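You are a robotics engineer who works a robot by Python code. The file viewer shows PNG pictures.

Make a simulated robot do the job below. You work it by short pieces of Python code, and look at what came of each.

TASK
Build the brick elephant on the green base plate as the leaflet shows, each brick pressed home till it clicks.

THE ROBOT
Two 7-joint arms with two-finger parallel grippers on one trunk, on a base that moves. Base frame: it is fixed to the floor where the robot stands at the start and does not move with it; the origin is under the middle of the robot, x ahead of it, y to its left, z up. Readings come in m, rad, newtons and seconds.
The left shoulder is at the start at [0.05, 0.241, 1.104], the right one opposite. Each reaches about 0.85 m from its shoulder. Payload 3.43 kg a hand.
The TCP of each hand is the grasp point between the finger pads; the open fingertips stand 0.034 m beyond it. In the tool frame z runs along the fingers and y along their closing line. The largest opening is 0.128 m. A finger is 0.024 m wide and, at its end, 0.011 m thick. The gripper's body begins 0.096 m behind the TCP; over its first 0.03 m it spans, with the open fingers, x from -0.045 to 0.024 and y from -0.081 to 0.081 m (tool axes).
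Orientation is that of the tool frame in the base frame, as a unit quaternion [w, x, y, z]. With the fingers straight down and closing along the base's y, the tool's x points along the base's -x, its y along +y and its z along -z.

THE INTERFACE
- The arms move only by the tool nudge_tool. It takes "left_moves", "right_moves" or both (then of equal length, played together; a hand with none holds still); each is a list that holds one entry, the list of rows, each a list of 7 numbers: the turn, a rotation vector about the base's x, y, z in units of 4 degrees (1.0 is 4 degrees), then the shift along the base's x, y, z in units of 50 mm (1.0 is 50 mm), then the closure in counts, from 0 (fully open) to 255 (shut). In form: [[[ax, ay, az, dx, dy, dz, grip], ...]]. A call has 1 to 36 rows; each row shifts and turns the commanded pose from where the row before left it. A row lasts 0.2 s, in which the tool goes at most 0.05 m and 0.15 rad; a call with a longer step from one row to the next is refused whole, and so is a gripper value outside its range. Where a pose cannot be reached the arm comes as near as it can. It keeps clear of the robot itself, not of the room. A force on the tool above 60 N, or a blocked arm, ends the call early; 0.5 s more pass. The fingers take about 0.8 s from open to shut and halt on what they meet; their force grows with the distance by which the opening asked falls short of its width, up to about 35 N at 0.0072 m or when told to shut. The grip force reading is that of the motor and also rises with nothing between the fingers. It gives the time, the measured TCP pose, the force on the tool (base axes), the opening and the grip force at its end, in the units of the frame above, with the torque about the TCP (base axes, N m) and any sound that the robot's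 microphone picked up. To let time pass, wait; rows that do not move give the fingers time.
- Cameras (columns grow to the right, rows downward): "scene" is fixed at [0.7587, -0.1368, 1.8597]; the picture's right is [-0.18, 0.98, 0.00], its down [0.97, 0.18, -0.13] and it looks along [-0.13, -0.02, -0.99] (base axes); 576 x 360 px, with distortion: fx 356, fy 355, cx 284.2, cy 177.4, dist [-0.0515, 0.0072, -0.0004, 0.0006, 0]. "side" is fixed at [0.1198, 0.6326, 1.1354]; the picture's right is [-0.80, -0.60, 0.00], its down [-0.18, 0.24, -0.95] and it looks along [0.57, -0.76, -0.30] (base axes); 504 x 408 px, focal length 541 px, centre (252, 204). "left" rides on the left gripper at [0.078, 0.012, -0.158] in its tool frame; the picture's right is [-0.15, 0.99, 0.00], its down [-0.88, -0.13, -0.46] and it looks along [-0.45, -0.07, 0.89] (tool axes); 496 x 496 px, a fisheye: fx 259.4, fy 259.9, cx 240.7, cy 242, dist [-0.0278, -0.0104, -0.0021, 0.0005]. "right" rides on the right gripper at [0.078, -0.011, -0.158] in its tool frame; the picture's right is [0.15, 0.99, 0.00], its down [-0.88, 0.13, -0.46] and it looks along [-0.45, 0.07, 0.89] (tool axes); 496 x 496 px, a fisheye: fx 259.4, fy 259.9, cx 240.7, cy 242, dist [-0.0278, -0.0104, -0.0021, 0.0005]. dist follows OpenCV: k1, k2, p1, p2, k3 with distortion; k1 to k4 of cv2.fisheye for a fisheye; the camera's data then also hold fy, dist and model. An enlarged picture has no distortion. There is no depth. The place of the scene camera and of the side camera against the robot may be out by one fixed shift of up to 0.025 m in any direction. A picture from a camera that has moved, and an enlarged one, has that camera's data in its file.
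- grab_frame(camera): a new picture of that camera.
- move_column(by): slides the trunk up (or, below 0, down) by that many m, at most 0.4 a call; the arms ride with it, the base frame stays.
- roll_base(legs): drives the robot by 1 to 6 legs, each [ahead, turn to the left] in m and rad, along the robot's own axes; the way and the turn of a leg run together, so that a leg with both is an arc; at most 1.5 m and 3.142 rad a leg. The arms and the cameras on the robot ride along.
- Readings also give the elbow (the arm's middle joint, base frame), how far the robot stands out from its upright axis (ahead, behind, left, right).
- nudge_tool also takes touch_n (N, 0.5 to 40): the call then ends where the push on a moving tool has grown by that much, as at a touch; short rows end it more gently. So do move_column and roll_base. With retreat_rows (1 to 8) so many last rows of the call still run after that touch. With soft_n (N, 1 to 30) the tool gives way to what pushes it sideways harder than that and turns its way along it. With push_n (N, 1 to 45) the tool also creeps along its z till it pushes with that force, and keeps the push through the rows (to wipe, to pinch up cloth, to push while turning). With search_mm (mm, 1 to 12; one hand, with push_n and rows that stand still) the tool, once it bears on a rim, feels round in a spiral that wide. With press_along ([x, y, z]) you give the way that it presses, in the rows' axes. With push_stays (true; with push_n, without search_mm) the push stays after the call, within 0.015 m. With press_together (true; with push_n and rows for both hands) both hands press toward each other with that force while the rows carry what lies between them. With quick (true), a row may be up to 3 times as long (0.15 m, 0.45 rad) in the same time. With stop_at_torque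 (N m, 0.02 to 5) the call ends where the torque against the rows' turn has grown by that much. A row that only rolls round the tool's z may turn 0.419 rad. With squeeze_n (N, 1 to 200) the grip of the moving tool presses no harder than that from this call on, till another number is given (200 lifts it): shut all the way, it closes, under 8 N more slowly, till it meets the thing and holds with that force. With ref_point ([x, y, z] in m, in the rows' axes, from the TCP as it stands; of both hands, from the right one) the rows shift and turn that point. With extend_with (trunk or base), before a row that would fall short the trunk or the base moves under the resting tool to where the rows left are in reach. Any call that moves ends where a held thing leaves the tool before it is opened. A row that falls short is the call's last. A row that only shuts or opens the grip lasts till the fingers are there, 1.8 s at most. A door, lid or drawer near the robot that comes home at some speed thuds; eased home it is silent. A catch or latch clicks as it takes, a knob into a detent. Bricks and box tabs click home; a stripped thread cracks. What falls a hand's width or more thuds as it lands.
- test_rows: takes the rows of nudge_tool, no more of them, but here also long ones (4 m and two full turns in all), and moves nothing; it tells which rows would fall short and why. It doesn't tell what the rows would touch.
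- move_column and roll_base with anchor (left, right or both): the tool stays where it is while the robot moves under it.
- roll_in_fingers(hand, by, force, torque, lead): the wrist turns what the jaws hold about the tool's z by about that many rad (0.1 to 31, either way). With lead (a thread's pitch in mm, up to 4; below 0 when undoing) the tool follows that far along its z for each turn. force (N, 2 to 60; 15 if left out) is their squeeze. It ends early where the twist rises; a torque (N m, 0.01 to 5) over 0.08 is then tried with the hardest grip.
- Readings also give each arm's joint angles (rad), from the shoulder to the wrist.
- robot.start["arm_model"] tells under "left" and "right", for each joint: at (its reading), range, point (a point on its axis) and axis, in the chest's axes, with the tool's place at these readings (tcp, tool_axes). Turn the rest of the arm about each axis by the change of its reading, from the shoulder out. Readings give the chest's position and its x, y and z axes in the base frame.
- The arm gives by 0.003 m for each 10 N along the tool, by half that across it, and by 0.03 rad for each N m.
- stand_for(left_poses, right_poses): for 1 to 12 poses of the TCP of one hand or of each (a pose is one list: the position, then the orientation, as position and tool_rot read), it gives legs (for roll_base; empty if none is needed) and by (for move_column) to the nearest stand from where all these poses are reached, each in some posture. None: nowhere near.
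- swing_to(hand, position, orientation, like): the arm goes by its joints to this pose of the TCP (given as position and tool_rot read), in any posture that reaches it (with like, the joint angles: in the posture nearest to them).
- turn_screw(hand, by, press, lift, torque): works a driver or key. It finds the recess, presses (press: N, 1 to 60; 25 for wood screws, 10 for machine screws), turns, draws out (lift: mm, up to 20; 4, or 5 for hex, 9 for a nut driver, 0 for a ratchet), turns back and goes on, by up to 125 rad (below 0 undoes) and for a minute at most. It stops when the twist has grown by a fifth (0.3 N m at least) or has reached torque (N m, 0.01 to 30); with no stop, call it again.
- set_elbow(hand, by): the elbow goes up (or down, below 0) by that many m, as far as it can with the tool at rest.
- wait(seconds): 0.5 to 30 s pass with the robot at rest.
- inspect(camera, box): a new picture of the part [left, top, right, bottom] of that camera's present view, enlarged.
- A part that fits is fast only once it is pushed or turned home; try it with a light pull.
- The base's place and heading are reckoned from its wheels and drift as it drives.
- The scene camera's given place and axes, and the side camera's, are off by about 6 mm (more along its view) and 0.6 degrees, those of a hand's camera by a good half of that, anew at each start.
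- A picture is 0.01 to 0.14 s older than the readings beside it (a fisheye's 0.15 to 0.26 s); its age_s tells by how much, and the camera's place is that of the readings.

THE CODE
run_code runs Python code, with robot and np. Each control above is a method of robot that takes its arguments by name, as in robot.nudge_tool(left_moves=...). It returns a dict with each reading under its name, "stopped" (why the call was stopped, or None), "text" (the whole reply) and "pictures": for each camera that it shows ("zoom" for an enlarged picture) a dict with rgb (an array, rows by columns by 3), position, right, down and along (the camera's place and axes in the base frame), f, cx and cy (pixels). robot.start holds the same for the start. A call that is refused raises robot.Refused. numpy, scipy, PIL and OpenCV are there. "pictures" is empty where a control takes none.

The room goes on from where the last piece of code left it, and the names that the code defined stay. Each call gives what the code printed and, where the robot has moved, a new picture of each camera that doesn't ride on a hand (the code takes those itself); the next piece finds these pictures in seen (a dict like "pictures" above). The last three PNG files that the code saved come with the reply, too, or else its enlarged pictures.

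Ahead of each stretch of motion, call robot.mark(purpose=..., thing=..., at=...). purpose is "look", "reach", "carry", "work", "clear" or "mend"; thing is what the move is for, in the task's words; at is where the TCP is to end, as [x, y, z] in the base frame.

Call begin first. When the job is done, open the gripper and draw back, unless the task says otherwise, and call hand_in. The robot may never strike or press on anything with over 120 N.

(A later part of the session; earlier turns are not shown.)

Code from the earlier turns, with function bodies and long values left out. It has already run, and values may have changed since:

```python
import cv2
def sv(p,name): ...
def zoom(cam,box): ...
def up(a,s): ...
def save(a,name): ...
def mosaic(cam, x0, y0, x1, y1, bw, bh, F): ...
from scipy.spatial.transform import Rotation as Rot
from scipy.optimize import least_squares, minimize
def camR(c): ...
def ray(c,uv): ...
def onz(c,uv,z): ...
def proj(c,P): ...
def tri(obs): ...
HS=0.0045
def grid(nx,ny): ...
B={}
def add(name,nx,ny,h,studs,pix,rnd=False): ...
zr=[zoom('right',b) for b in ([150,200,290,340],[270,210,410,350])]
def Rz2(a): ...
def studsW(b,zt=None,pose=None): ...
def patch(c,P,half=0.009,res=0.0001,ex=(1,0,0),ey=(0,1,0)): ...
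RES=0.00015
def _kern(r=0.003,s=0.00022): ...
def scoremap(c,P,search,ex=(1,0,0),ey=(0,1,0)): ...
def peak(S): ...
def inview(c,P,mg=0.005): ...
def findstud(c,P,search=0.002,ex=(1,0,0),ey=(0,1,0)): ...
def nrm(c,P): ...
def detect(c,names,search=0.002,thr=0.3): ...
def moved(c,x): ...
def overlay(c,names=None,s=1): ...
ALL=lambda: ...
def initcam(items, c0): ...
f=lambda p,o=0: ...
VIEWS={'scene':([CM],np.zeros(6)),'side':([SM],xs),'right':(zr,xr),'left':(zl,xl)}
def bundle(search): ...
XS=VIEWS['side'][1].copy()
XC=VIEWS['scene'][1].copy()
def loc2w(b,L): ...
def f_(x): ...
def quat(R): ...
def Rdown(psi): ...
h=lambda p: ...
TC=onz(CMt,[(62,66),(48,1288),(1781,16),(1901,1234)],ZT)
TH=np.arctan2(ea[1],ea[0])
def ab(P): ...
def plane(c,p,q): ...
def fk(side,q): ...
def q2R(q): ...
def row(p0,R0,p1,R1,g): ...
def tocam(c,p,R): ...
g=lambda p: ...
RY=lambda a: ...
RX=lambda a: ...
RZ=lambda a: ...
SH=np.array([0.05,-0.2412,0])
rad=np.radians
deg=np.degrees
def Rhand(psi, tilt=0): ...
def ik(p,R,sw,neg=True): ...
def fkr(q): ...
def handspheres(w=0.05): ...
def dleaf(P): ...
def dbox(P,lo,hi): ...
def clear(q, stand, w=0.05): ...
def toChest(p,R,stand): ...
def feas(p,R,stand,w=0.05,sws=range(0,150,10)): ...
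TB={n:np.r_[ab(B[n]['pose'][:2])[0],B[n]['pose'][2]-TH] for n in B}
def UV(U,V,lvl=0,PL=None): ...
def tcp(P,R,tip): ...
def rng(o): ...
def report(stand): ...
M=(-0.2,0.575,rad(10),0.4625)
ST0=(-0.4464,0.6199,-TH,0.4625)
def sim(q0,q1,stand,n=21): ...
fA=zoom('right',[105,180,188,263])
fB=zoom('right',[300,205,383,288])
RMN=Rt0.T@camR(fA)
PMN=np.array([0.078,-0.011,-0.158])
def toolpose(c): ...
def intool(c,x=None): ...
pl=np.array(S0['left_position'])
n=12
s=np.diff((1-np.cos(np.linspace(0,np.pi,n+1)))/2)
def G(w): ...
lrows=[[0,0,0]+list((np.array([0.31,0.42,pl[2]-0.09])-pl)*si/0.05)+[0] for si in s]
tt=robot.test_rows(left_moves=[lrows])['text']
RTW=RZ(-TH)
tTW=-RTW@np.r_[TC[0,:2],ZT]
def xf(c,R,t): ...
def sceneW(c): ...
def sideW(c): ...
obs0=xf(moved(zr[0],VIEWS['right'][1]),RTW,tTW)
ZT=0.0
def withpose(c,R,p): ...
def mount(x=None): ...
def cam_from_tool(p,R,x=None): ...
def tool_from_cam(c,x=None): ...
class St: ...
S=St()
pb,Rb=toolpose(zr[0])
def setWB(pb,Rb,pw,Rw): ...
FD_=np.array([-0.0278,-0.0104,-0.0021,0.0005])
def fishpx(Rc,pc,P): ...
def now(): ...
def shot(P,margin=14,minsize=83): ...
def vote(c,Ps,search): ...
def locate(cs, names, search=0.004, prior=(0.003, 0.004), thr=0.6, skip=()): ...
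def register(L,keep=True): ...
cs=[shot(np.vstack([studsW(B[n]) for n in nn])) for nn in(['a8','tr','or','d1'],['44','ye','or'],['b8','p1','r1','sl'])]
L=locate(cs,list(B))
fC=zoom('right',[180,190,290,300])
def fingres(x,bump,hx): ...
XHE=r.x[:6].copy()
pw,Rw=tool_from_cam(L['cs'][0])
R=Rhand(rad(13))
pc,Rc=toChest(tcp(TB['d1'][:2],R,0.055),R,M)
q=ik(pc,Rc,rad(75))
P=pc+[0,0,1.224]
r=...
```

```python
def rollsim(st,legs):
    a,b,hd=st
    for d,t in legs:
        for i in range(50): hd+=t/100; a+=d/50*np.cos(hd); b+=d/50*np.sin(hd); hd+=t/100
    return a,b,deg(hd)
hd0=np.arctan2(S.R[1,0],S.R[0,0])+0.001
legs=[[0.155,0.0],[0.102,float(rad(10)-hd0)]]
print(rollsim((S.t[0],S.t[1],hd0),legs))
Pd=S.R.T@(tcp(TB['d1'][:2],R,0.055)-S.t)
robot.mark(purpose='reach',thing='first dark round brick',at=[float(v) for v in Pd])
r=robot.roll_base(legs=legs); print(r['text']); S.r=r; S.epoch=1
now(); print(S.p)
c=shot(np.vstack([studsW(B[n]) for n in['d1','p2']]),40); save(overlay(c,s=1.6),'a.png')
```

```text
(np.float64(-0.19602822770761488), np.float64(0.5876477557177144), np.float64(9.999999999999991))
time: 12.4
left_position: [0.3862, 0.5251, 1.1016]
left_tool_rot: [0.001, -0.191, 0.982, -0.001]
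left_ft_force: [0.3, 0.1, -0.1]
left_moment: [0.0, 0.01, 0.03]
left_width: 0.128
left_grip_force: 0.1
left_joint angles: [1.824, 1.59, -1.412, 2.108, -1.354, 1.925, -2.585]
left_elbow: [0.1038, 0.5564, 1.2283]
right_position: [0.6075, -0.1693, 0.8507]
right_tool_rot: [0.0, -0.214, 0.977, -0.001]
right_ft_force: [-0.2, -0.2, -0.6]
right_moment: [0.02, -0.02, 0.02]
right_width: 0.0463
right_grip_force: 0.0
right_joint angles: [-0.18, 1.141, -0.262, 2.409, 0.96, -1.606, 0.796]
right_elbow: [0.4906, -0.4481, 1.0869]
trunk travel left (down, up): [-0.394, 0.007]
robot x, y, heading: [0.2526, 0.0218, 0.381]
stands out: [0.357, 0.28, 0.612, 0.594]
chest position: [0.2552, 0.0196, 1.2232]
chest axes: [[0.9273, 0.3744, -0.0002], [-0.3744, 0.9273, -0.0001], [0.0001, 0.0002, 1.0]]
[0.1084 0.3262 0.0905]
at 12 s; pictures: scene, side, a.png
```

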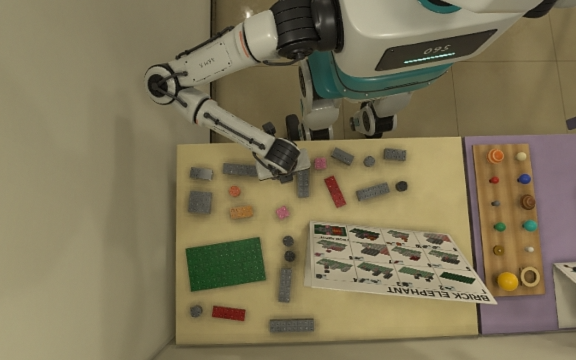

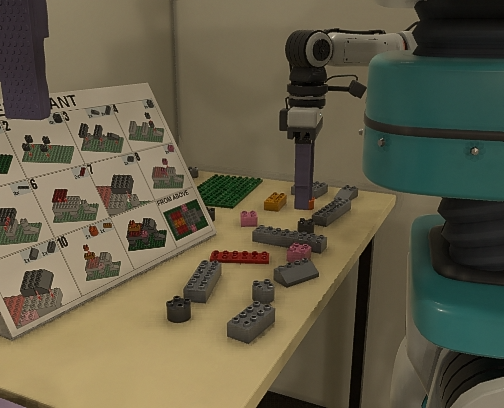

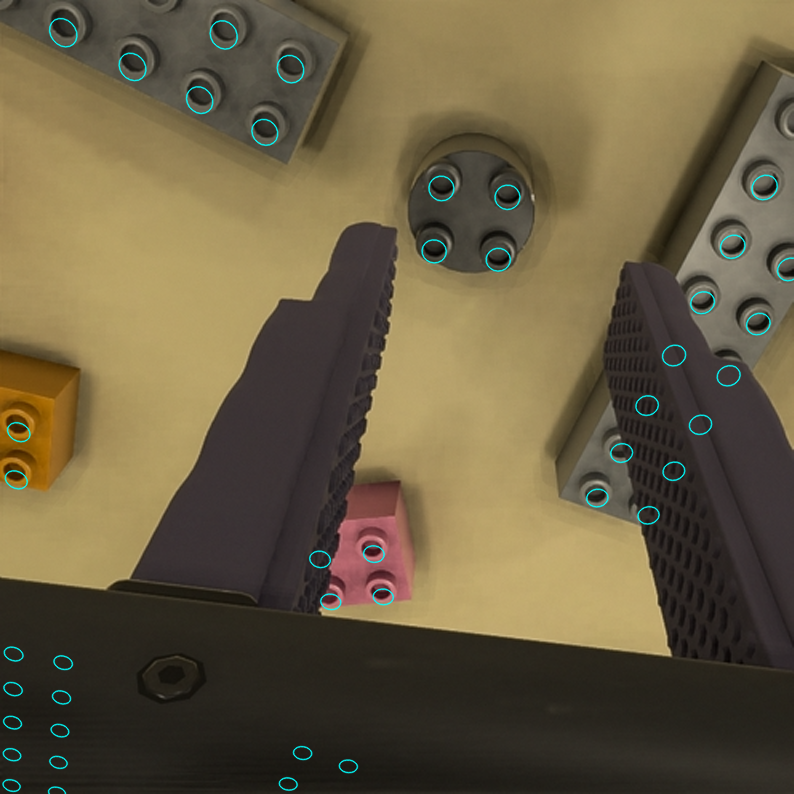

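```python
from scipy.spatial.transform import Slerp
def standnow():
    r=S.r; cp=S.R@np.array(r['chest position'])+S.t; hd=r['robot x, y, heading'][2]+np.arctan2(S.R[1,0],S.R[0,0]); return (cp[0],cp[1],hd,cp[2])
def swivel(q):
    p,R,E,W=fkr(q); w=(W-SH)/np.linalg.norm(W-SH); dn=np.array([0,0,-1.])+w*w[2]; dn/=np.linalg.norm(dn); out=np.cross(dn,w); e=E-SH; return np.arctan2(e@out,e@dn)
STD={'time','left_position','left_tool_rot','left_ft_force','left_moment','left_width','left_grip_force','left_joint angles','left_elbow','right_position','right_tool_rot','right_ft_force','right_moment','right_width','right_grip_force','right_joint angles','right_elbow','trunk travel left (down, up)','robot x, y, heading','stands out','chest position','chest axes','text','pictures','stopped',"left joints allow a turn about the tool's z of","right joints allow a turn about the tool's z of"}
def show(r):
    S.r=r; now(); q=np.array(r['right_joint angles']); cl=clear(q,standnow(),r['right_width'])
    print(f"t={r['time']} p={(S.p*1000).round(1)} F={(S.R@np.array(r['right_ft_force'])).round(1)} M={(S.R@np.array(r['right_moment'])).round(2)} w={r['right_width']} gf={r['right_grip_force']} sw={deg(swivel(q)):.0f} q4={q[3]:.2f} trunk={r['trunk travel left (down, up)'][1]} min {min(cl,key=cl.get)} {min(cl.values()):.3f}",('STOP '+str(r['stopped'])) if r['stopped'] else '',{k_:v for k_,v in r.items() if k_ not in STD} or '')
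def smoothpath(pts,rnd=0.03):
    pts=[np.array(p,float) for p in pts]; out=[pts[0]]
    for i in range(1,len(pts)-1):
        a,b,c=pts[i-1:i+2]; la,lc=np.linalg.norm(a-b),np.linalg.norm(c-b)
        if min(la,lc)<1e-6: continue
        s0=b+(a-b)/la*min(rnd,la*(0.6 if i==1 else 0.5)); s1=b+(c-b)/lc*min(rnd,lc*(0.6 if i==len(pts)-2 else 0.5))
        out+=[(1-t)**2*s0+2*t*(1-t)*b+t*t*s1 for t in np.linspace(0,1,12)]
    out.append(pts[-1]); out=np.array(out); d=np.r_[0,np.cumsum(np.linalg.norm(np.diff(out,axis=0),axis=1))]
    return out,d
def plan(vias,R1,vmax=0.038,rspan=(0,1),rnd=0.03,nmin=2,p0=None,R0=None,long=False):
    # vias are fingertip-centre points in W
    p0=S.p if p0 is None else p0; R0=S.Rw if R0 is None else R0
    path,d=smoothpath([p0+0.034*R0[:,2]]+list(vias),rnd); rv=Rot.from_matrix(R1@R0.T).as_rotvec()
    if long: rv=rv*(1-2*np.pi/np.linalg.norm(rv))
    ang=np.linalg.norm(rv)
    for n in range(nmin,80):
        t=(np.arange(n)+0.5)/n; ramp=min(0.5,3.5/n); v=np.sin(np.pi/2*np.clip(np.minimum(t,1-t)/ramp,0,1)); u=np.r_[0,np.cumsum(v)]/v.sum()
        tp=np.array([np.interp(u*d[-1],d,path[:,j]) for j in range(3)]).T
        x=np.clip((u-rspan[0])/(rspan[1]-rspan[0]),0,1); x=0.5*x+0.5*x*x*(3-2*x)
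        Rs=[Rot.from_rotvec(rv*xi).as_matrix()@R0 for xi in x]; ps=np.array([t_-0.034*R_[:,2] for t_,R_ in zip(tp,Rs)])
        if np.linalg.norm(np.diff(ps,axis=0),axis=1).max()<=vmax and np.diff(x).max()*ang<=0.145: return ps,Rs,u
def torows(ps,Rs,gs):
    return [[float(v) for v in np.r_[S.R.T@deg(Rot.from_matrix(Rs[i+1]@Rs[i].T).as_rotvec())/4,S.R.T@(ps[i+1]-ps[i])/0.05]]+[int(gs[i])] for i in range(len(ps)-1)]
def checkpath(ps,Rs,w):
    st=standnow(); sw=swivel(np.array(S.r['right_joint angles'])); cl={}
    for p,R in zip(ps,Rs):
        for s_ in(sw,rad(60),rad(110)):
            q=ik(*toChest(p,R,st),s_)
            if q is None: cl['reach']=-1; continue
            for k_,v in clear(q,st,w).items(): cl[k_]=min(cl.get(k_,9),round(float(v),3))
    return cl
def mark(purpose,thing,tip,R): robot.mark(purpose=purpose,thing=thing,at=[round(float(v),4) for v in S.R.T@(np.array(tip)-0.034*R[:,2]-S.t)])
def go(vias,R1,g=None,gfrom=0.,pre=[],post=[],dry=False,force=False,kw={},**pk):
    ps,Rs,u=plan(vias,R1,**pk); g=S.g if g is None else g; g0=pre[-1] if pre else S.g
    rows=[[0]*6+[x] for x in pre]+torows(ps,Rs,[g if ui>=gfrom else g0 for ui in u[1:]])+[[0]*6+[x] for x in post]
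    if np.linalg.norm(ps[-1]-ps[0])>0.04 or dry:
        cl=checkpath(ps,Rs,0.128*(1-min(g,g0)/255)); tt=robot.test_rows(right_moves=[rows[:36]])['text']
        bad=min(v for k_,v in cl.items() if k_ not in('body','reach'))<0.006 or 'every row' not in tt or len(rows)>36
        if bad or dry: print(len(rows),'rows',cl,tt)
        if dry: return
        if bad and not force: raise RuntimeError('path not clear')
    r=robot.nudge_tool(right_moves=[rows],**kw); S.g=rows[-1][-1]; show(r); return r
def tipnow(): return S.p+0.034*S.Rw[:,2]
S.g=G(0.046); S.loose=[n for n in B if n!='plate']
def near(P,rr=0.11,excl=()): return [n for n in B if n not in excl and np.linalg.norm(studsW(B[n])[:,:2]-np.array(P)[:2],axis=1).min()<rr]
def look(P,names=None,excl=(),half=0.05,search=0.003,extra=[],fn='a.png',keep=True,skip=()):
    now(); P=np.array(P,float); names=near(P,0.16,excl) if names is None else names
    cs=[shot(P+np.array([[x,y,0] for x in(-hh,hh) for y in(-hh,hh)]),0) for hh in(half,0.022)]+[shot(e) for e in extra]
    L=locate(cs,names,search,skip=skip); pw,Rw=register(L,keep); 
    S.tilt=setWB(S.pb,S.Rb,pw,Rw) ; S.p=pw; S.Rw=Rw; S.L=L
    if fn: save(np.hstack([overlay(c,names,1.4) for c in L['cs'][:2]]),fn)
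    return L
L=look(np.r_[TB['d1'][:2],0.02],half=0.07,search=0.005); print(S.tilt,standnow())
```

```text
studs 21 rms 0.043 med 0.020 | tool seen-expected mm [1.05 0.28 0.58] deg [-0.01 -0.12  0.4 ]
[-0.0055 -0.1218  0.    ] (np.float64(-0.1960782166681586), np.float64(0.5853969927833192), np.float64(0.1721818949169623), np.float64(0.46295547792227465))
at 12 s; pictures: a.png
```

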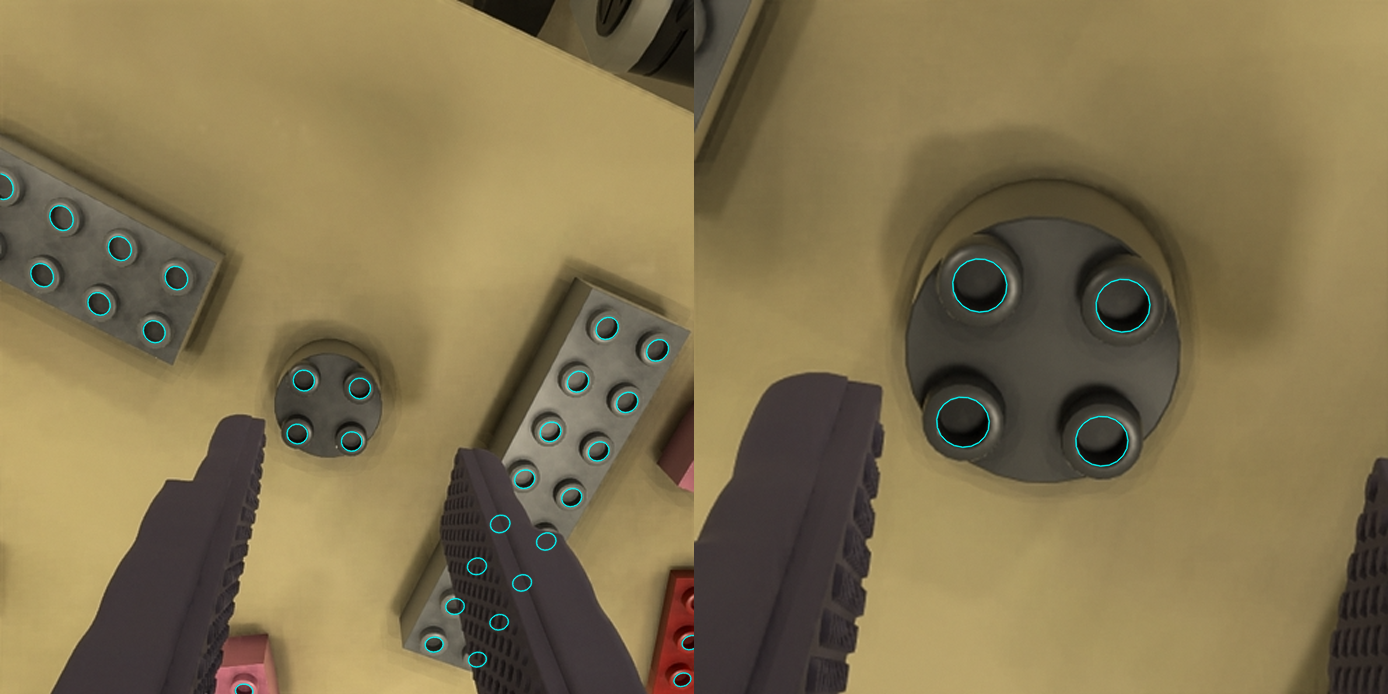

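```python
def studsL(n): b=B[n]; return np.c_[b['studs'],np.full(len(b['studs']),b['h']+HS)]
def setheld(n):
    b=B[n]; Rb=RZ(b['pose'][2]); pb=np.r_[b['pose'][:2],b.get('z0',0)]
    S.held=n; S.hp=S.Rw.T@(pb-S.p); S.hR=S.Rw.T@Rb
def fitbrick(cs,n,p0,R0,sig=(0.002,0.002,0.001,0.03,0.03,0.05),searches=(0.003,0.001),thr=0.55):
    Ls=studsL(n); ctr=Ls.mean(0); x=np.zeros(6)
    def pose(x): R=R0@Rot.from_rotvec(x[3:]).as_matrix(); return p0+R0@(ctr+x[:3])-R@ctr,R
    for sr in searches:
        p,R=pose(x); ob=[]
        for c in cs:
            for i,l in enumerate(Ls):
                Q,sc=findstud(c,p+R@l,sr,R[:,0],R[:,1])
                if sc>thr: ob.append((c,l,nrm(c,Q)[0],np.linalg.norm(Q-c['position'])))
        if len(ob)<2: print('brick not seen',len(ob)); return None
        def f(x):
            p,R=pose(x); return np.r_[np.concatenate([(nrm(c,p+R@l)[0]-N)*d/0.00006 for c,l,N,d in ob]),x/np.array(sig)]
        r=least_squares(f,x,loss='soft_l1',x_scale=0.001); x=r.x
    p,R=pose(x); return p,R,x,len(ob),np.sqrt(np.mean(r.fun[:-6]**2))*0.06
def drawbrick(c,n,p,R,s=1.4,im=None,col=(255,255,0)):
    im=up(c['rgb'],s).copy() if im is None else im; t=np.linspace(0,2*np.pi,20)
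    for l in studsL(n):
        uv=(proj(c,p+(l+0.003*np.c_[np.cos(t),np.sin(t),0*t])@R.T)+0.5)*s-0.5; cv2.polylines(im,[np.round(uv*8).astype(np.int32)],True,col,1,cv2.LINE_AA,3)
    return im
def inhand(fn='b.png',**kw):
    n=S.held; P=S.p+(S.hp+studsL(n)@S.hR.T)@S.Rw.T
    cs=[shot(P,16)]
    if B[n]['nx']>4: cs+=[shot(P[:len(P)//2],16),shot(P[len(P)//2:],16)]
    cs=[intool(c) for c in cs]
    p,R,x,k_,e=fitbrick(cs,n,S.hp,S.hR,**kw); S.hp,S.hR=p,R
    print(f'in hand {n}: {k_} studs rms {e:.3f} change mm {(x[:3]*1000).round(2)} deg {deg(x[3:]).round(2)} | origin in tool {(p*1000).round(2)} axis {deg(np.arcsin(R[:2,2])).round(2)}')
    if fn: save(drawbrick(cs[0],n,p,R),fn)
b=B['d1']; R=Rhand(b['pose'][2]-np.pi/2); tip=np.r_[b['pose'][:2],0.008]
mark('reach','dark round brick (leg)',tip,R)
r=go([tip+[0,0,0.022],tip],R,vmax=0.02,rnd=0.015,rspan=(0,0.6),post=[255])
print(tipnow()-tip)
L=look(np.r_[b['pose'][:2],0.02],excl=['d1'],half=0.07); print(tipnow()-tip,S.tilt)
setheld('d1'); inhand()
```

```text
t=14.4 p=[106.5 317.3  40.4] F=[-0.7 -0.3  0.3] M=[-0.01 -0.03  0.02] w=0.0298 gf=35.1 sw=78 q4=2.31 trunk=0.007 min wall 0.062  
[ 0.0006  0.0004 -0.0016]
studs 19 rms 0.022 med 0.010 | tool seen-expected mm [-0.33  0.17  1.23] deg [-0.06 -0.08 -0.21]
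[ 0.0003  0.0005 -0.0004] [-0.0616 -0.083   0.    ]
in hand d1: 4 studs rms 0.010 change mm [ 0.61 -0.33 -0.43] deg [-0.5  -0.09  0.1 ] | origin in tool [-0.11  0.21 42.01] axis [ 0.57 -0.2 ]
at 14 s; pictures: scene, side, a.png, b.png
```

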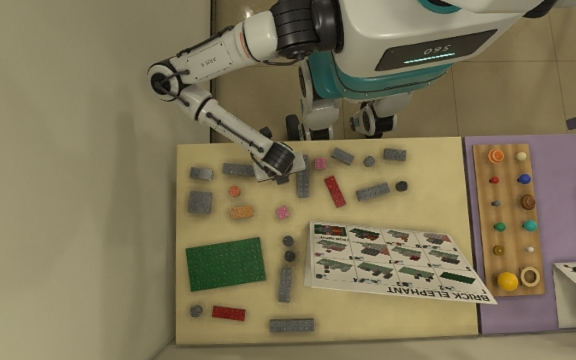

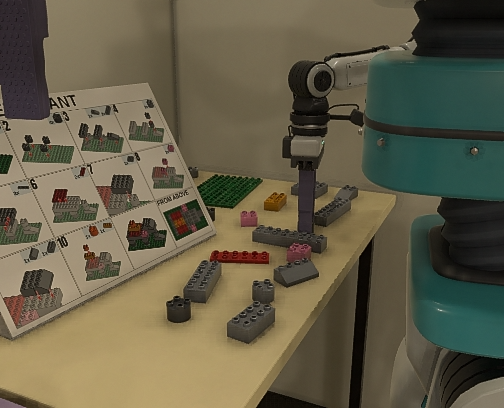

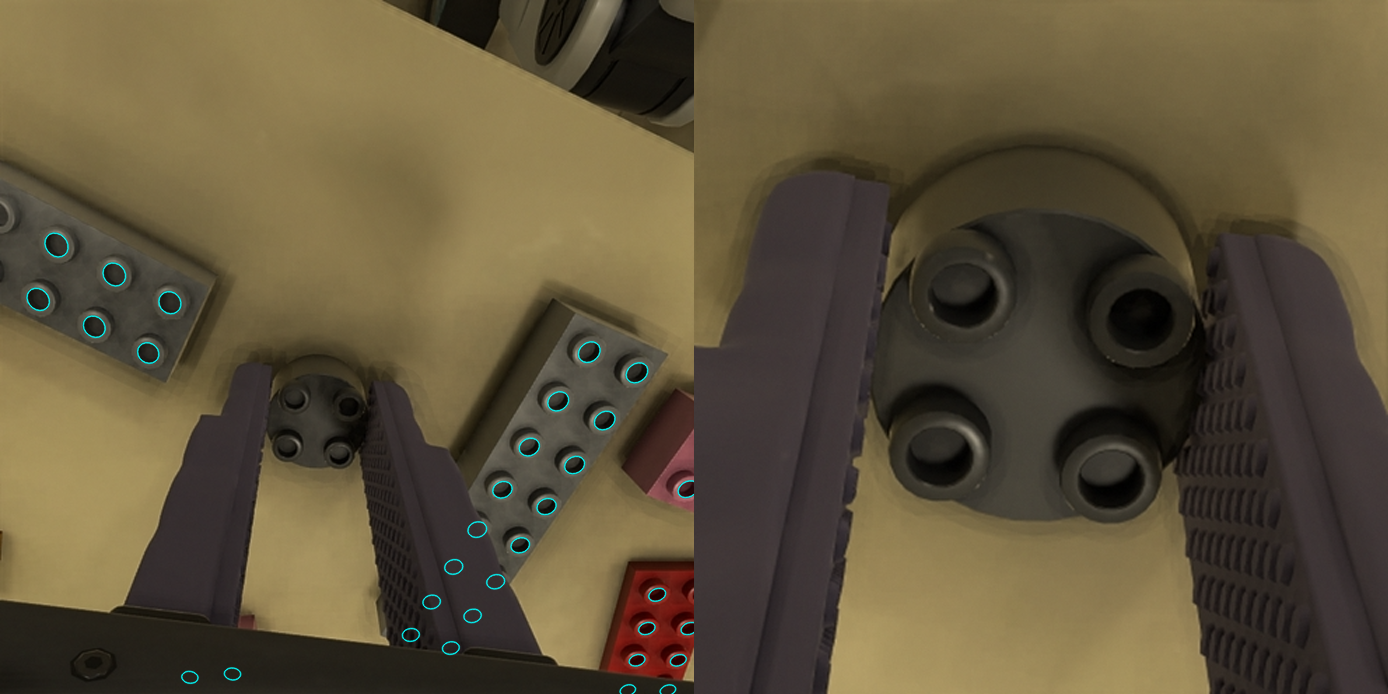

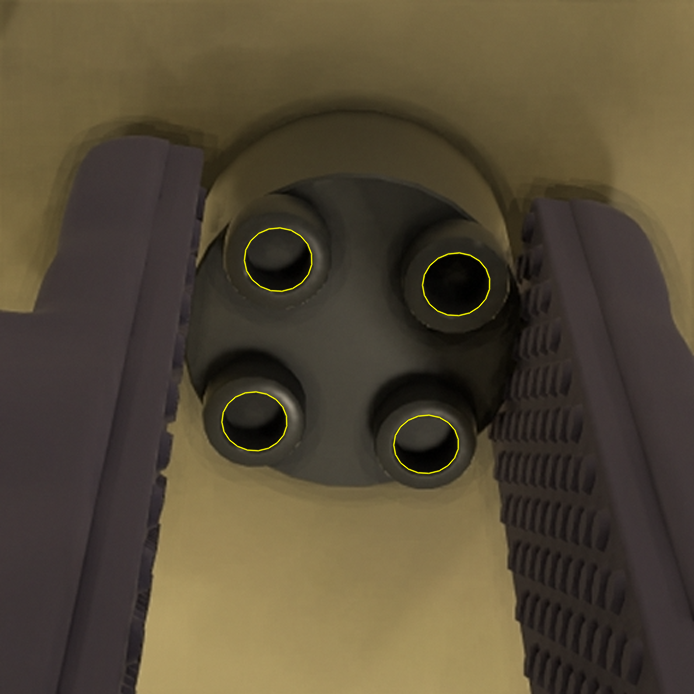

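```python
TIGHT=(0.001,0.001,0.00012,0.003,0.003,0.03)
setheld('d1'); inhand(fn=None,sig=TIGHT)
def target(U,V,lvl,dyaw):
    # brick pose in W; dyaw = brick x axis against the u axis
    PL=B['plate']['pose']; return UV(U,V,lvl,PL),RZ(PL[2]+np.pi+dyaw)
def handfor(pb,Rb):
    R=Rb@S.hR.T; p=pb-R@S.hp; return p+0.034*R[:,2],R
def brickpose(): return S.p+S.Rw@S.hp,S.Rw@S.hR
def err():
    pb,Rb=brickpose(); pt,Rt=target(*S.goal); Ru=target(0,0,0,0)[1]
    e=Ru.T@(pb-pt)*1000; a=deg(Ru.T@Rot.from_matrix(Rb@Rt.T).as_rotvec()); print('   brick-goal (u,v,z) mm',e.round(2),'deg',a.round(2)); return e,a
def lookplace(half=0.06,search=0.003,names=None,**kw):
    pt,_=target(*S.goal); L=look(pt+[0,0,0.005],names=names or (['plate']+S.built),half=half,search=search,**kw); return L
S.built=[]
S.goal=(7,6,0,np.pi)
pt,Rt=target(*S.goal); tip,R=handfor(pt+[0,0,0.011],Rt); print(tip,deg(np.arctan2(-R[1,0],-R[0,0])))
mark('carry','dark round brick (leg)',tip,R)
t0=tipnow()
r=go([np.r_[t0[:2],0.058],np.r_[tip[:2],0.058],tip],R,rspan=(0.1,0.85),rnd=0.028)
L=lookplace(); inhand(sig=TIGHT); err()
```

```text
in hand d1: 4 studs rms 0.025 change mm [ 0.58 -0.15 -0.01] deg [-0.02 -0.    0.09] | origin in tool [ 0.27  0.14 41.6 ] axis [ 0.1  -0.11]
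[0.3996 0.1528 0.025 ] 7.166579922426324
t=17.7 p=[401.4 152.   61.4] F=[ 0.8  0.4 -0.6] M=[0.02 0.05 0.  ] w=0.0298 gf=35.2 sw=55 q4=0.87 trunk=0.007 min wall 0.113  
studs 40 rms 0.036 med 0.020 | tool seen-expected mm [-0.97 -0.98 -0.6 ] deg [ 0.02  0.15 -0.11]
in hand d1: 4 studs rms 0.077 change mm [-0.23 -0.12  0.01] deg [-0.11  0.   -0.08] | origin in tool [ 0.1  -0.09 41.59] axis [ 0.21 -0.11]
   brick-goal (u,v,z) mm [ 2.19  0.53 12.83] deg [-0.03 -0.02 -0.01]
at 18 s; pictures: scene, side, a.png, b.png
```

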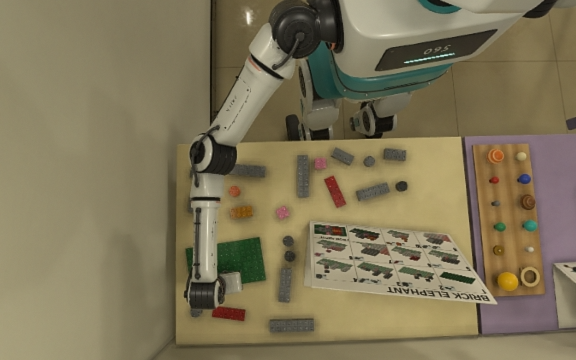

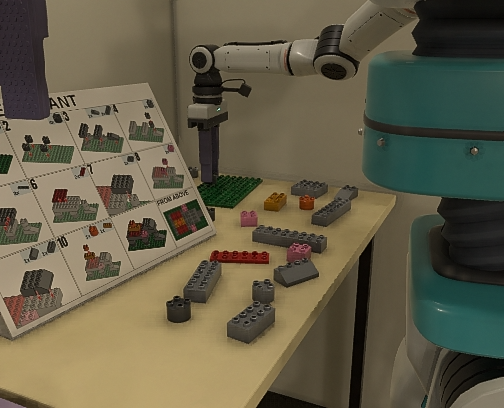

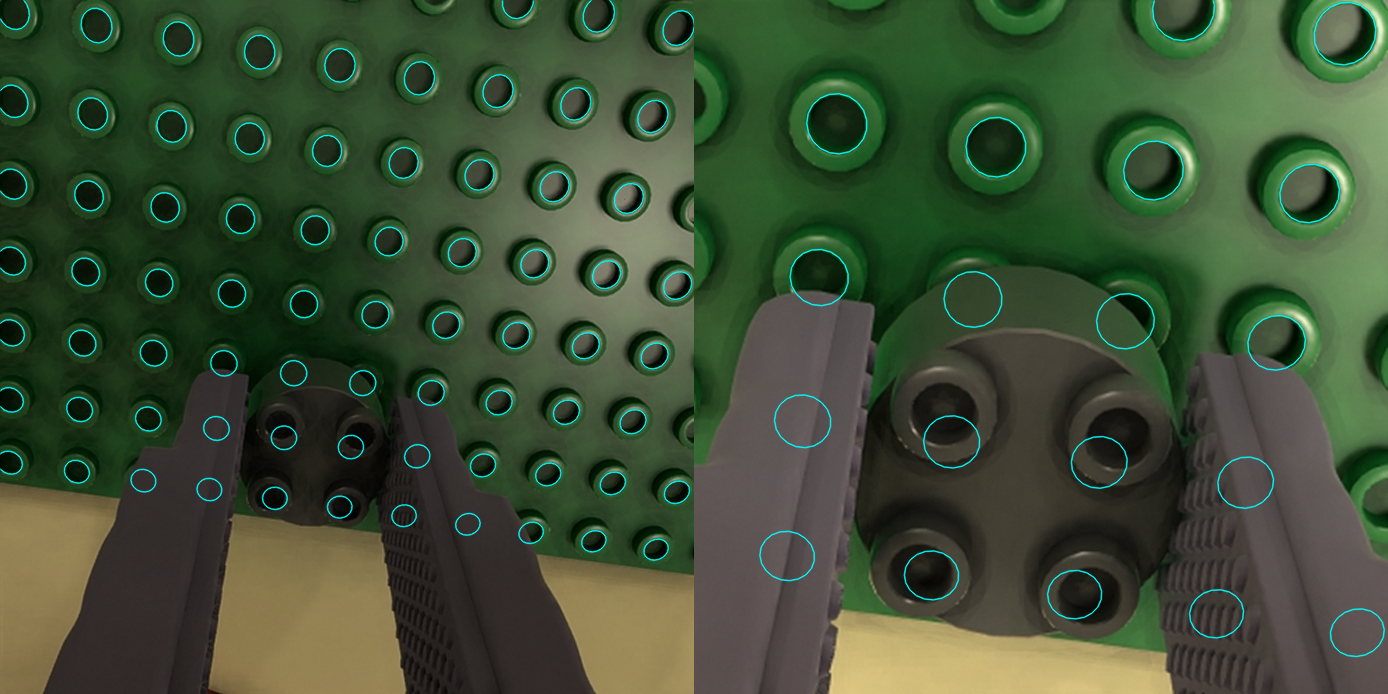

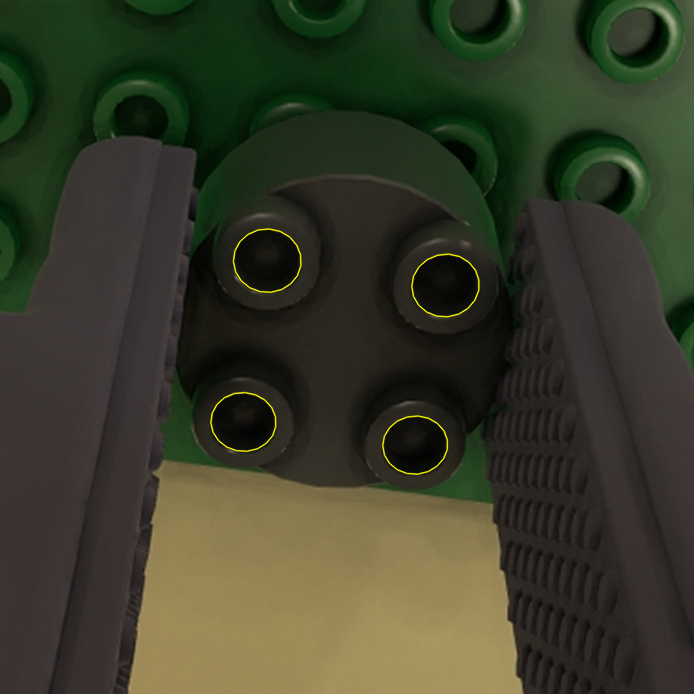

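```python
tip,R=handfor(pt+[0,0,0.0058],Rt)
r=go([tip],R,vmax=0.01)
L=lookplace(search=0.002,fn=None); inhand(sig=TIGHT,fn=None); err()
```

```text
t=19.2 p=[398.5 150.8  54. ] F=[-1.3 -1.1  0.3] M=[-0.04  0.02 -0.01] w=0.0298 gf=35.4 sw=55 q4=0.87 trunk=0.007 min wall 0.114  
studs 41 rms 0.039 med 0.024 | tool seen-expected mm [ 0.77  2.87 -1.36] deg [0.08 0.04 0.04]
in hand d1: 4 studs rms 0.070 change mm [0.13 0.01 0.01] deg [-0.11  0.   -0.04] | origin in tool [ 0.06  0.04 41.59] axis [ 0.32 -0.1 ]
   brick-goal (u,v,z) mm [-0.79 -0.22  4.65] deg [ 0.1  -0.02 -0.07]
at 19 s; pictures: scene, side, 140_zoom.png, 141_zoom.png, 142_zoom.png
```

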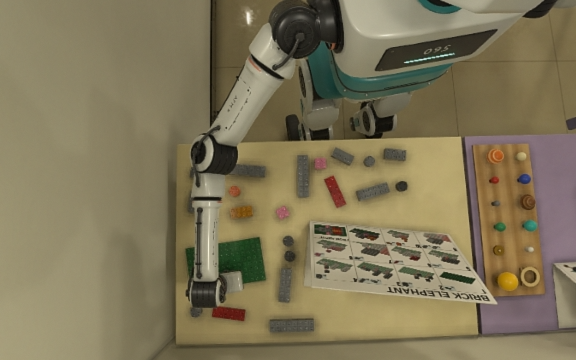

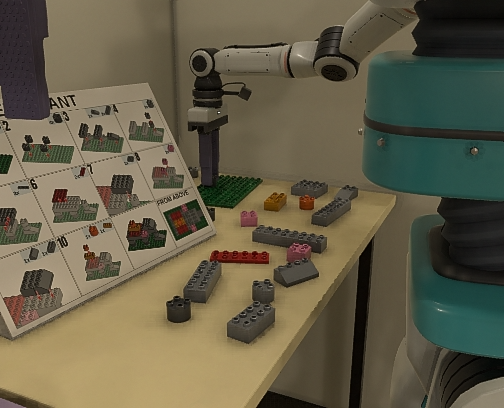

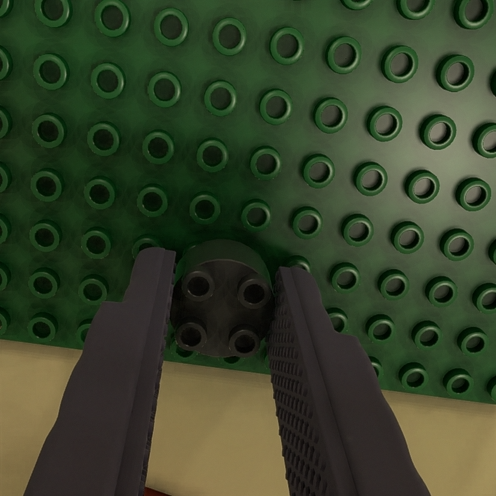

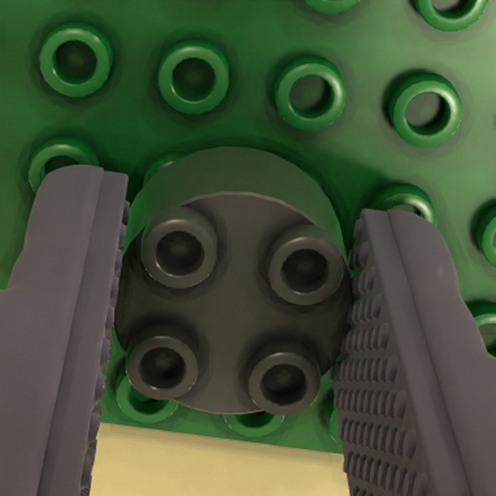

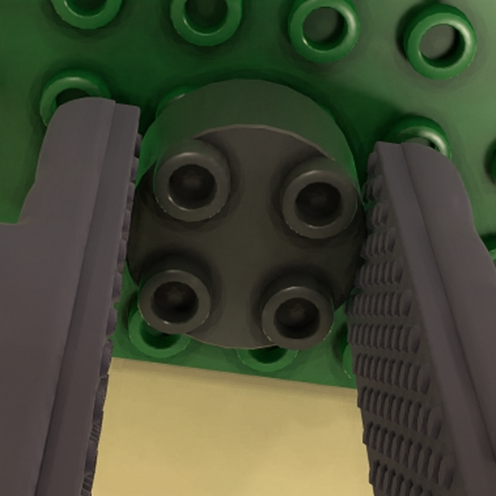

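```python
def press(n=25,rows=6,corr=True,**kw):
    pb,Rb=brickpose(); pt,Rt=target(*S.goal); d=(pt-pb)*[1,1,0]*corr
    tip,R=handfor(pt,Rt); mark('work','press the brick home',tip,R)
    rr=[[0,0,0]+[float(v) for v in S.R.T@d/0.05]+[S.g]]+[[0]*6+[S.g]]*(rows-1)
    r=robot.nudge_tool(right_moves=[rr],push_n=n,press_along=[0,0,-1],**kw); show(r); return r
r=press(25,7); print(r['text'])
L=lookplace(search=0.003); inhand(sig=TIGHT); err()
```

```text
t=20.8 p=[399.9 154.7  47. ] F=[-6.9  0.7 24.5] M=[0.05 0.24 0.05] w=0.0298 gf=35.0 sw=54 q4=0.82 trunk=0.007 min wall 0.117  {'left_mean force': [-0.12, 0.1, -0.37], 'right_mean force': [-4.35, -0.9, 18.66], 'heard': 'click'}
time: 20.8
left_position: [0.3836, 0.5257, 1.1016]
left_tool_rot: [0.002, -0.191, 0.982, -0.001]
left_ft_force: [0.5, -0.5, -0.2]
left_mean force: [-0.12, 0.1, -0.37]
left_moment: [0.0, 0.01, 0.0]
left_width: 0.128
left_grip_force: 0.1
left_joint angles: [1.824, 1.592, -1.412, 2.108, -1.356, 1.923, -2.585]
left_elbow: [0.1038, 0.5564, 1.2283]
right_position: [0.9283, -0.2786, 0.8087]
right_tool_rot: [-0.002, -0.169, 0.986, 0.0]
right_ft_force: [-6.9, -0.8, 24.5]
right_mean force: [-4.35, -0.9, 18.66]
right_moment: [0.0, 0.25, 0.05]
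right_width: 0.0298
right_grip_force: 35.0
right_joint angles: [0.791, 0.763, -0.503, 0.817, 0.88, -1.51, -0.178]
right_elbow: [0.6332, -0.3131, 1.0751]
right joints allow a turn about the tool's z of: [3.316, -2.793]
trunk travel left (down, up): [-0.394, 0.007]
robot x, y, heading: [0.2529, 0.0219, 0.381]
stands out: [0.558, 0.28, 0.614, 0.594]
chest position: [0.2519, 0.0199, 1.2227]
chest axes: [[0.9272, 0.3746, 0.0026], [-0.3746, 0.9272, -0.0022], [-0.0033, 0.0011, 1.0]]
heard: click
studs 42 rms 0.045 med 0.023 | tool seen-expected mm [-0.1  -1.82  0.77] deg [ 0.06  0.1  -0.  ]
in hand d1: 4 studs rms 0.070 change mm [ 0.15 -0.03  0.  ] deg [-0.1   0.    0.03] | origin in tool [-0.    0.19 41.59] axis [ 0.42 -0.1 ]
   brick-goal (u,v,z) mm [-0.05  0.3  -0.26] deg [ 0.22  0.02 -0.01]
at 21 s; pictures: scene, side, a.png, b.png
```

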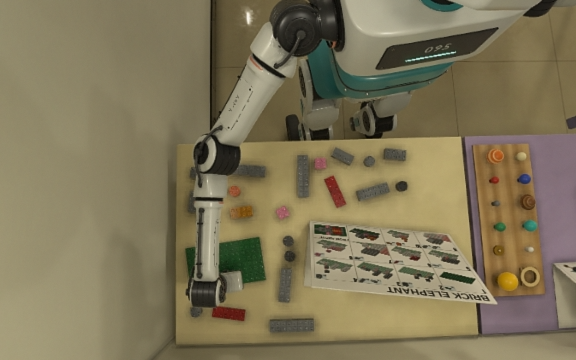

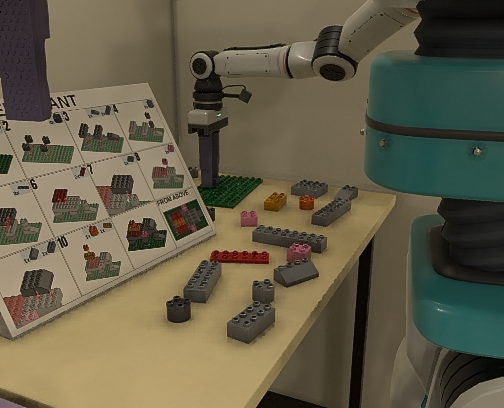

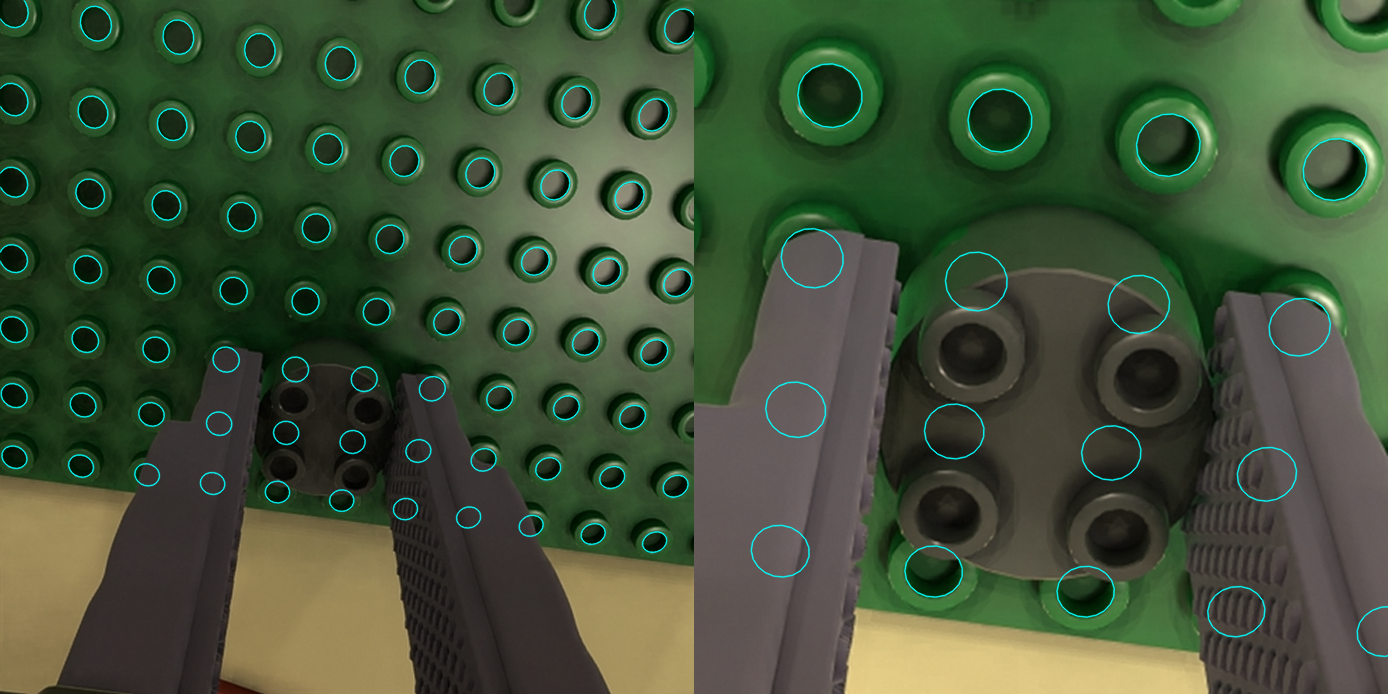

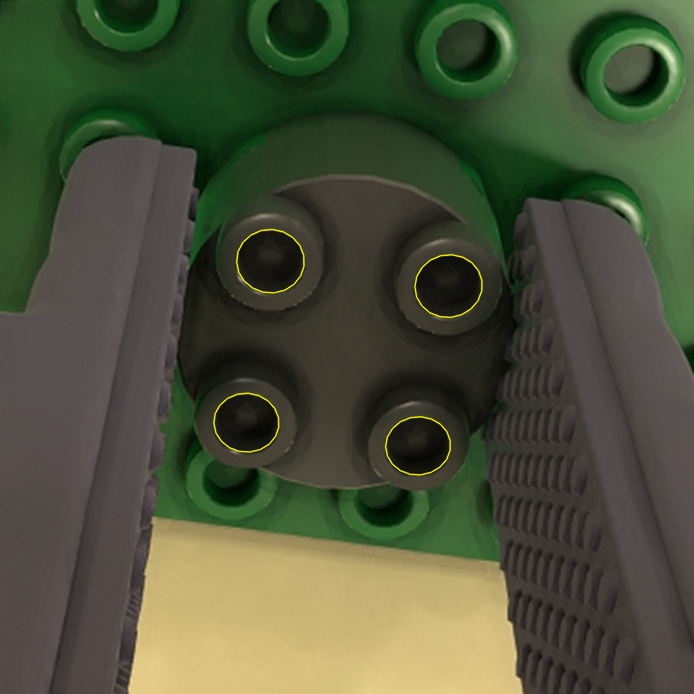

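```python
def pull(d=0.0015,**kw):
    mark('work','light pull to check the brick holds',tipnow()+[0,0,d],S.Rw)
    rr=[[0,0,0,0,0,d/0.05,S.g]]+[[0]*6+[S.g]]*2
    r=robot.nudge_tool(right_moves=[rr],**kw); show(r); return r
r=pull()
L=lookplace(search=0.003,extra=[studsW(B['r2']),studsW(B['ye'])],fn=None); inhand(sig=TIGHT,fn=None); err()
z=sideW(zoom('side',[185,165,269,233])); save(overlay(z,['plate','ye'],2),'a.png')
print([ (np.round((findstud(z,P)[0]-P)*1000,2)) for P in studsW(B['plate'])[[7,23,111,104]]])
```

```text
t=21.5 p=[398.9 152.1  47.6] F=[-3.5 -0.9 20.7] M=[0.07 0.18 0.04] w=0.0298 gf=35.2 sw=54 q4=0.83 trunk=0.007 min wall 0.113  {'left_mean force': [-0.02, -0.34, -0.65], 'right_mean force': [-2.48, -1.03, 20.05]}
studs 48 rms 0.050 med 0.026 | tool seen-expected mm [0.78 0.76 0.08] deg [0.04 0.24 0.05]
in hand d1: 4 studs rms 0.066 change mm [-0.01 -0.04 -0.  ] deg [-0.09  0.01 -0.01] | origin in tool [-0.09  0.18 41.59] axis [ 0.52 -0.09]
   brick-goal (u,v,z) mm [-0.07  0.4  -0.29] deg [ 0.45  0.04 -0.01]
Traceback (most recent call last):
  File "code31", line 9, in <module>
    print([ (np.round((findstud(z,P)[0]-P)*1000,2)) for P in studsW(B['plate'])[[7,23,111,104]]])
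                       ~~~~~~~~~~~~~~~~^~
TypeError: unsupported operand type(s) for -: 'NoneType' and 'float'
at 22 s; pictures: scene, side, a.png
```

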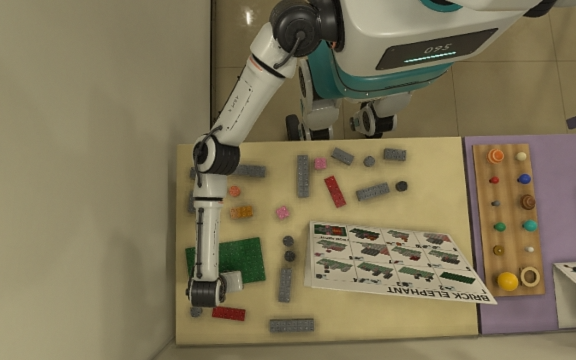

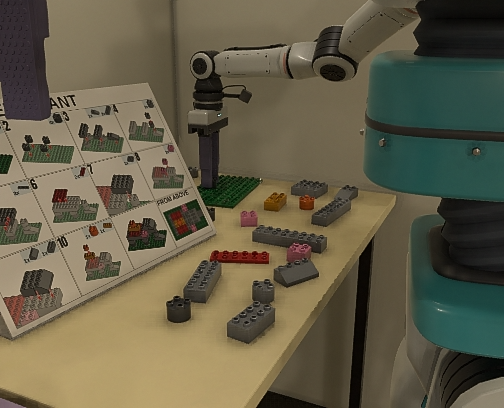

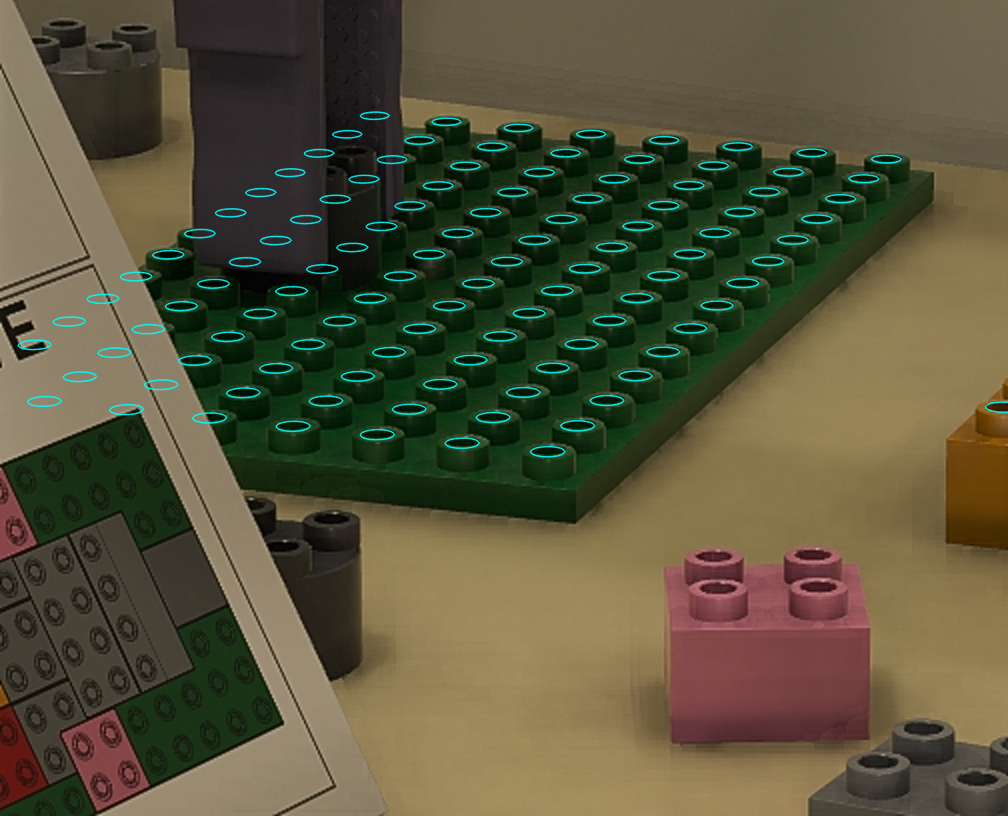

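```python
def pull(extra=0.001,**kw):
    F=S.R@np.array(S.r['right_ft_force']); d=max(F[2],0)*0.00033+extra
    mark('work','light pull to check the brick holds',tipnow()+[0,0,extra],S.Rw)
    rr=[[0,0,0,0,0,d/0.05*f_,S.g] for f_ in(0.65,0.35)]+[[0]*6+[S.g]]*2
    r=robot.nudge_tool(right_moves=[rr],**kw); show(r); return r
r=pull()
L=lookplace(search=0.003,fn=None); inhand(sig=TIGHT,fn=None); err()
def platemove(z):
    o=[]
    for P in studsW(B['plate'])[[7,55,111,108,4]]:
        Q,sc=findstud(z,P,0.004); o.append(None if Q is None else (np.round((Q-P)[:2]*1000,2),round(float(sc),2)))
    print(o)
z=sideW(zoom('side',[185,165,269,233])); save(overlay(z,['plate','ye'],1.5),'a.png'); platemove(z)
```

```text
t=22.4 p=[399.7 152.9  47.7] F=[-0.6 -0.2  7.8] M=[0.09 0.02 0.03] w=0.0298 gf=35.3 sw=54 q4=0.84 trunk=0.007 min wall 0.114  {'left_mean force': [0.19, 0.05, -0.04], 'right_mean force': [-0.16, -0.29, 7.99]}
studs 43 rms 0.055 med 0.021 | tool seen-expected mm [-0.04 -0.02  0.02] deg [0.06 0.17 0.01]
in hand d1: 4 studs rms 0.063 change mm [ 0.01 -0.01 -0.  ] deg [-0.08  0.01  0.01] | origin in tool [-0.13  0.18 41.59] axis [ 0.6  -0.08]
   brick-goal (u,v,z) mm [-0.07  0.46 -0.27] deg [0.61 0.04 0.01]
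[(array([ 0.18, -0.91]), 0.85), (array([ 0.09, -0.78]), 0.81), (array([ 0.21, -0.74]), 0.77), (array([ 0.18, -0.68]), 0.75), (array([ 0.3, -1.2]), 0.84)]
at 22 s; pictures: scene, side, a.png
```

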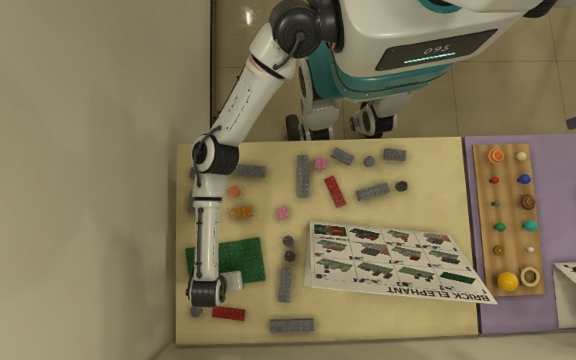

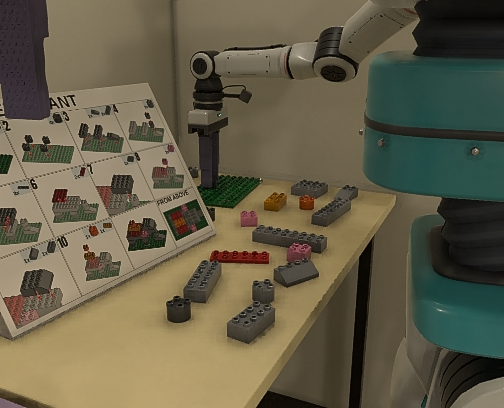

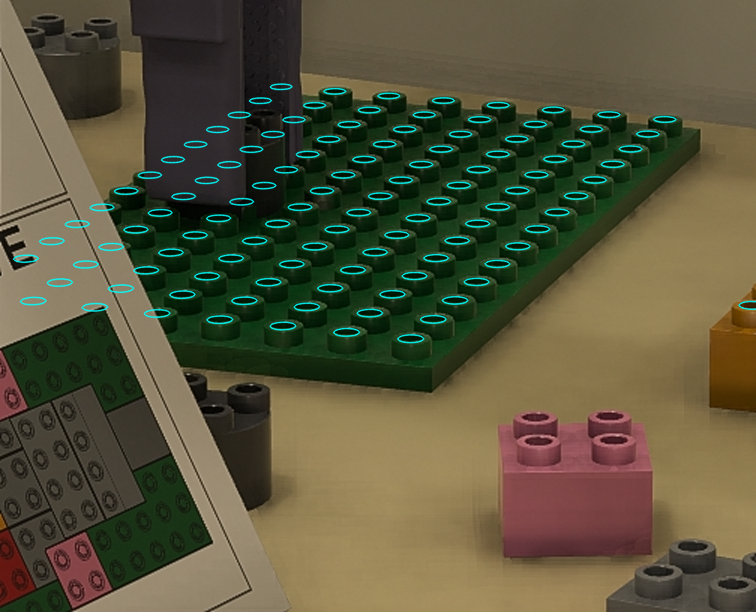

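```python
mark('work','light pull to check the brick holds',tipnow()+[0,0,0.001],S.Rw)
r=robot.nudge_tool(right_moves=[[[0,0,0,0,0,0.0056/0.05*f_,S.g] for f_ in(0.65,0.35)]+[[0]*6+[S.g]]*2]); show(r)
L=lookplace(search=0.003,fn=None); inhand(sig=TIGHT,fn=None); err()
z=sideW(zoom('side',[185,165,269,233])); save(overlay(z,['plate','ye'],1.5),'a.png'); platemove(z)
```

```text
t=23.7 p=[399.6 152.7  47.4] F=[-0.5 -0.4 -0.1] M=[ 0.06 -0.06 -0.02] w=0.0298 gf=35.0 sw=54 q4=0.85 trunk=0.007 min wall 0.114  {'left_mean force': [0.12, -0.08, -0.37], 'right_mean force': [0.01, 0.0, -0.19]}
studs 43 rms 0.047 med 0.022 | tool seen-expected mm [0.16 0.33 0.34] deg [ 0.02  0.08 -0.02]
in hand d1: 4 studs rms 0.058 change mm [-0.14  0.   -0.  ] deg [-0.08  0.01 -0.03] | origin in tool [-0.16  0.03 41.6 ] axis [ 0.68 -0.07]
   brick-goal (u,v,z) mm [-0.06  0.5  -0.26] deg [ 0.53 -0.01 -0.02]
[(array([-0.9 , -1.16]), 0.84), (array([-0.93, -0.95]), 0.78), (array([-0.76, -0.89]), 0.82), (array([-0.89, -0.67]), 0.73), (array([-0.85, -1.15]), 0.83)]
at 24 s; pictures: scene, side, a.png
```

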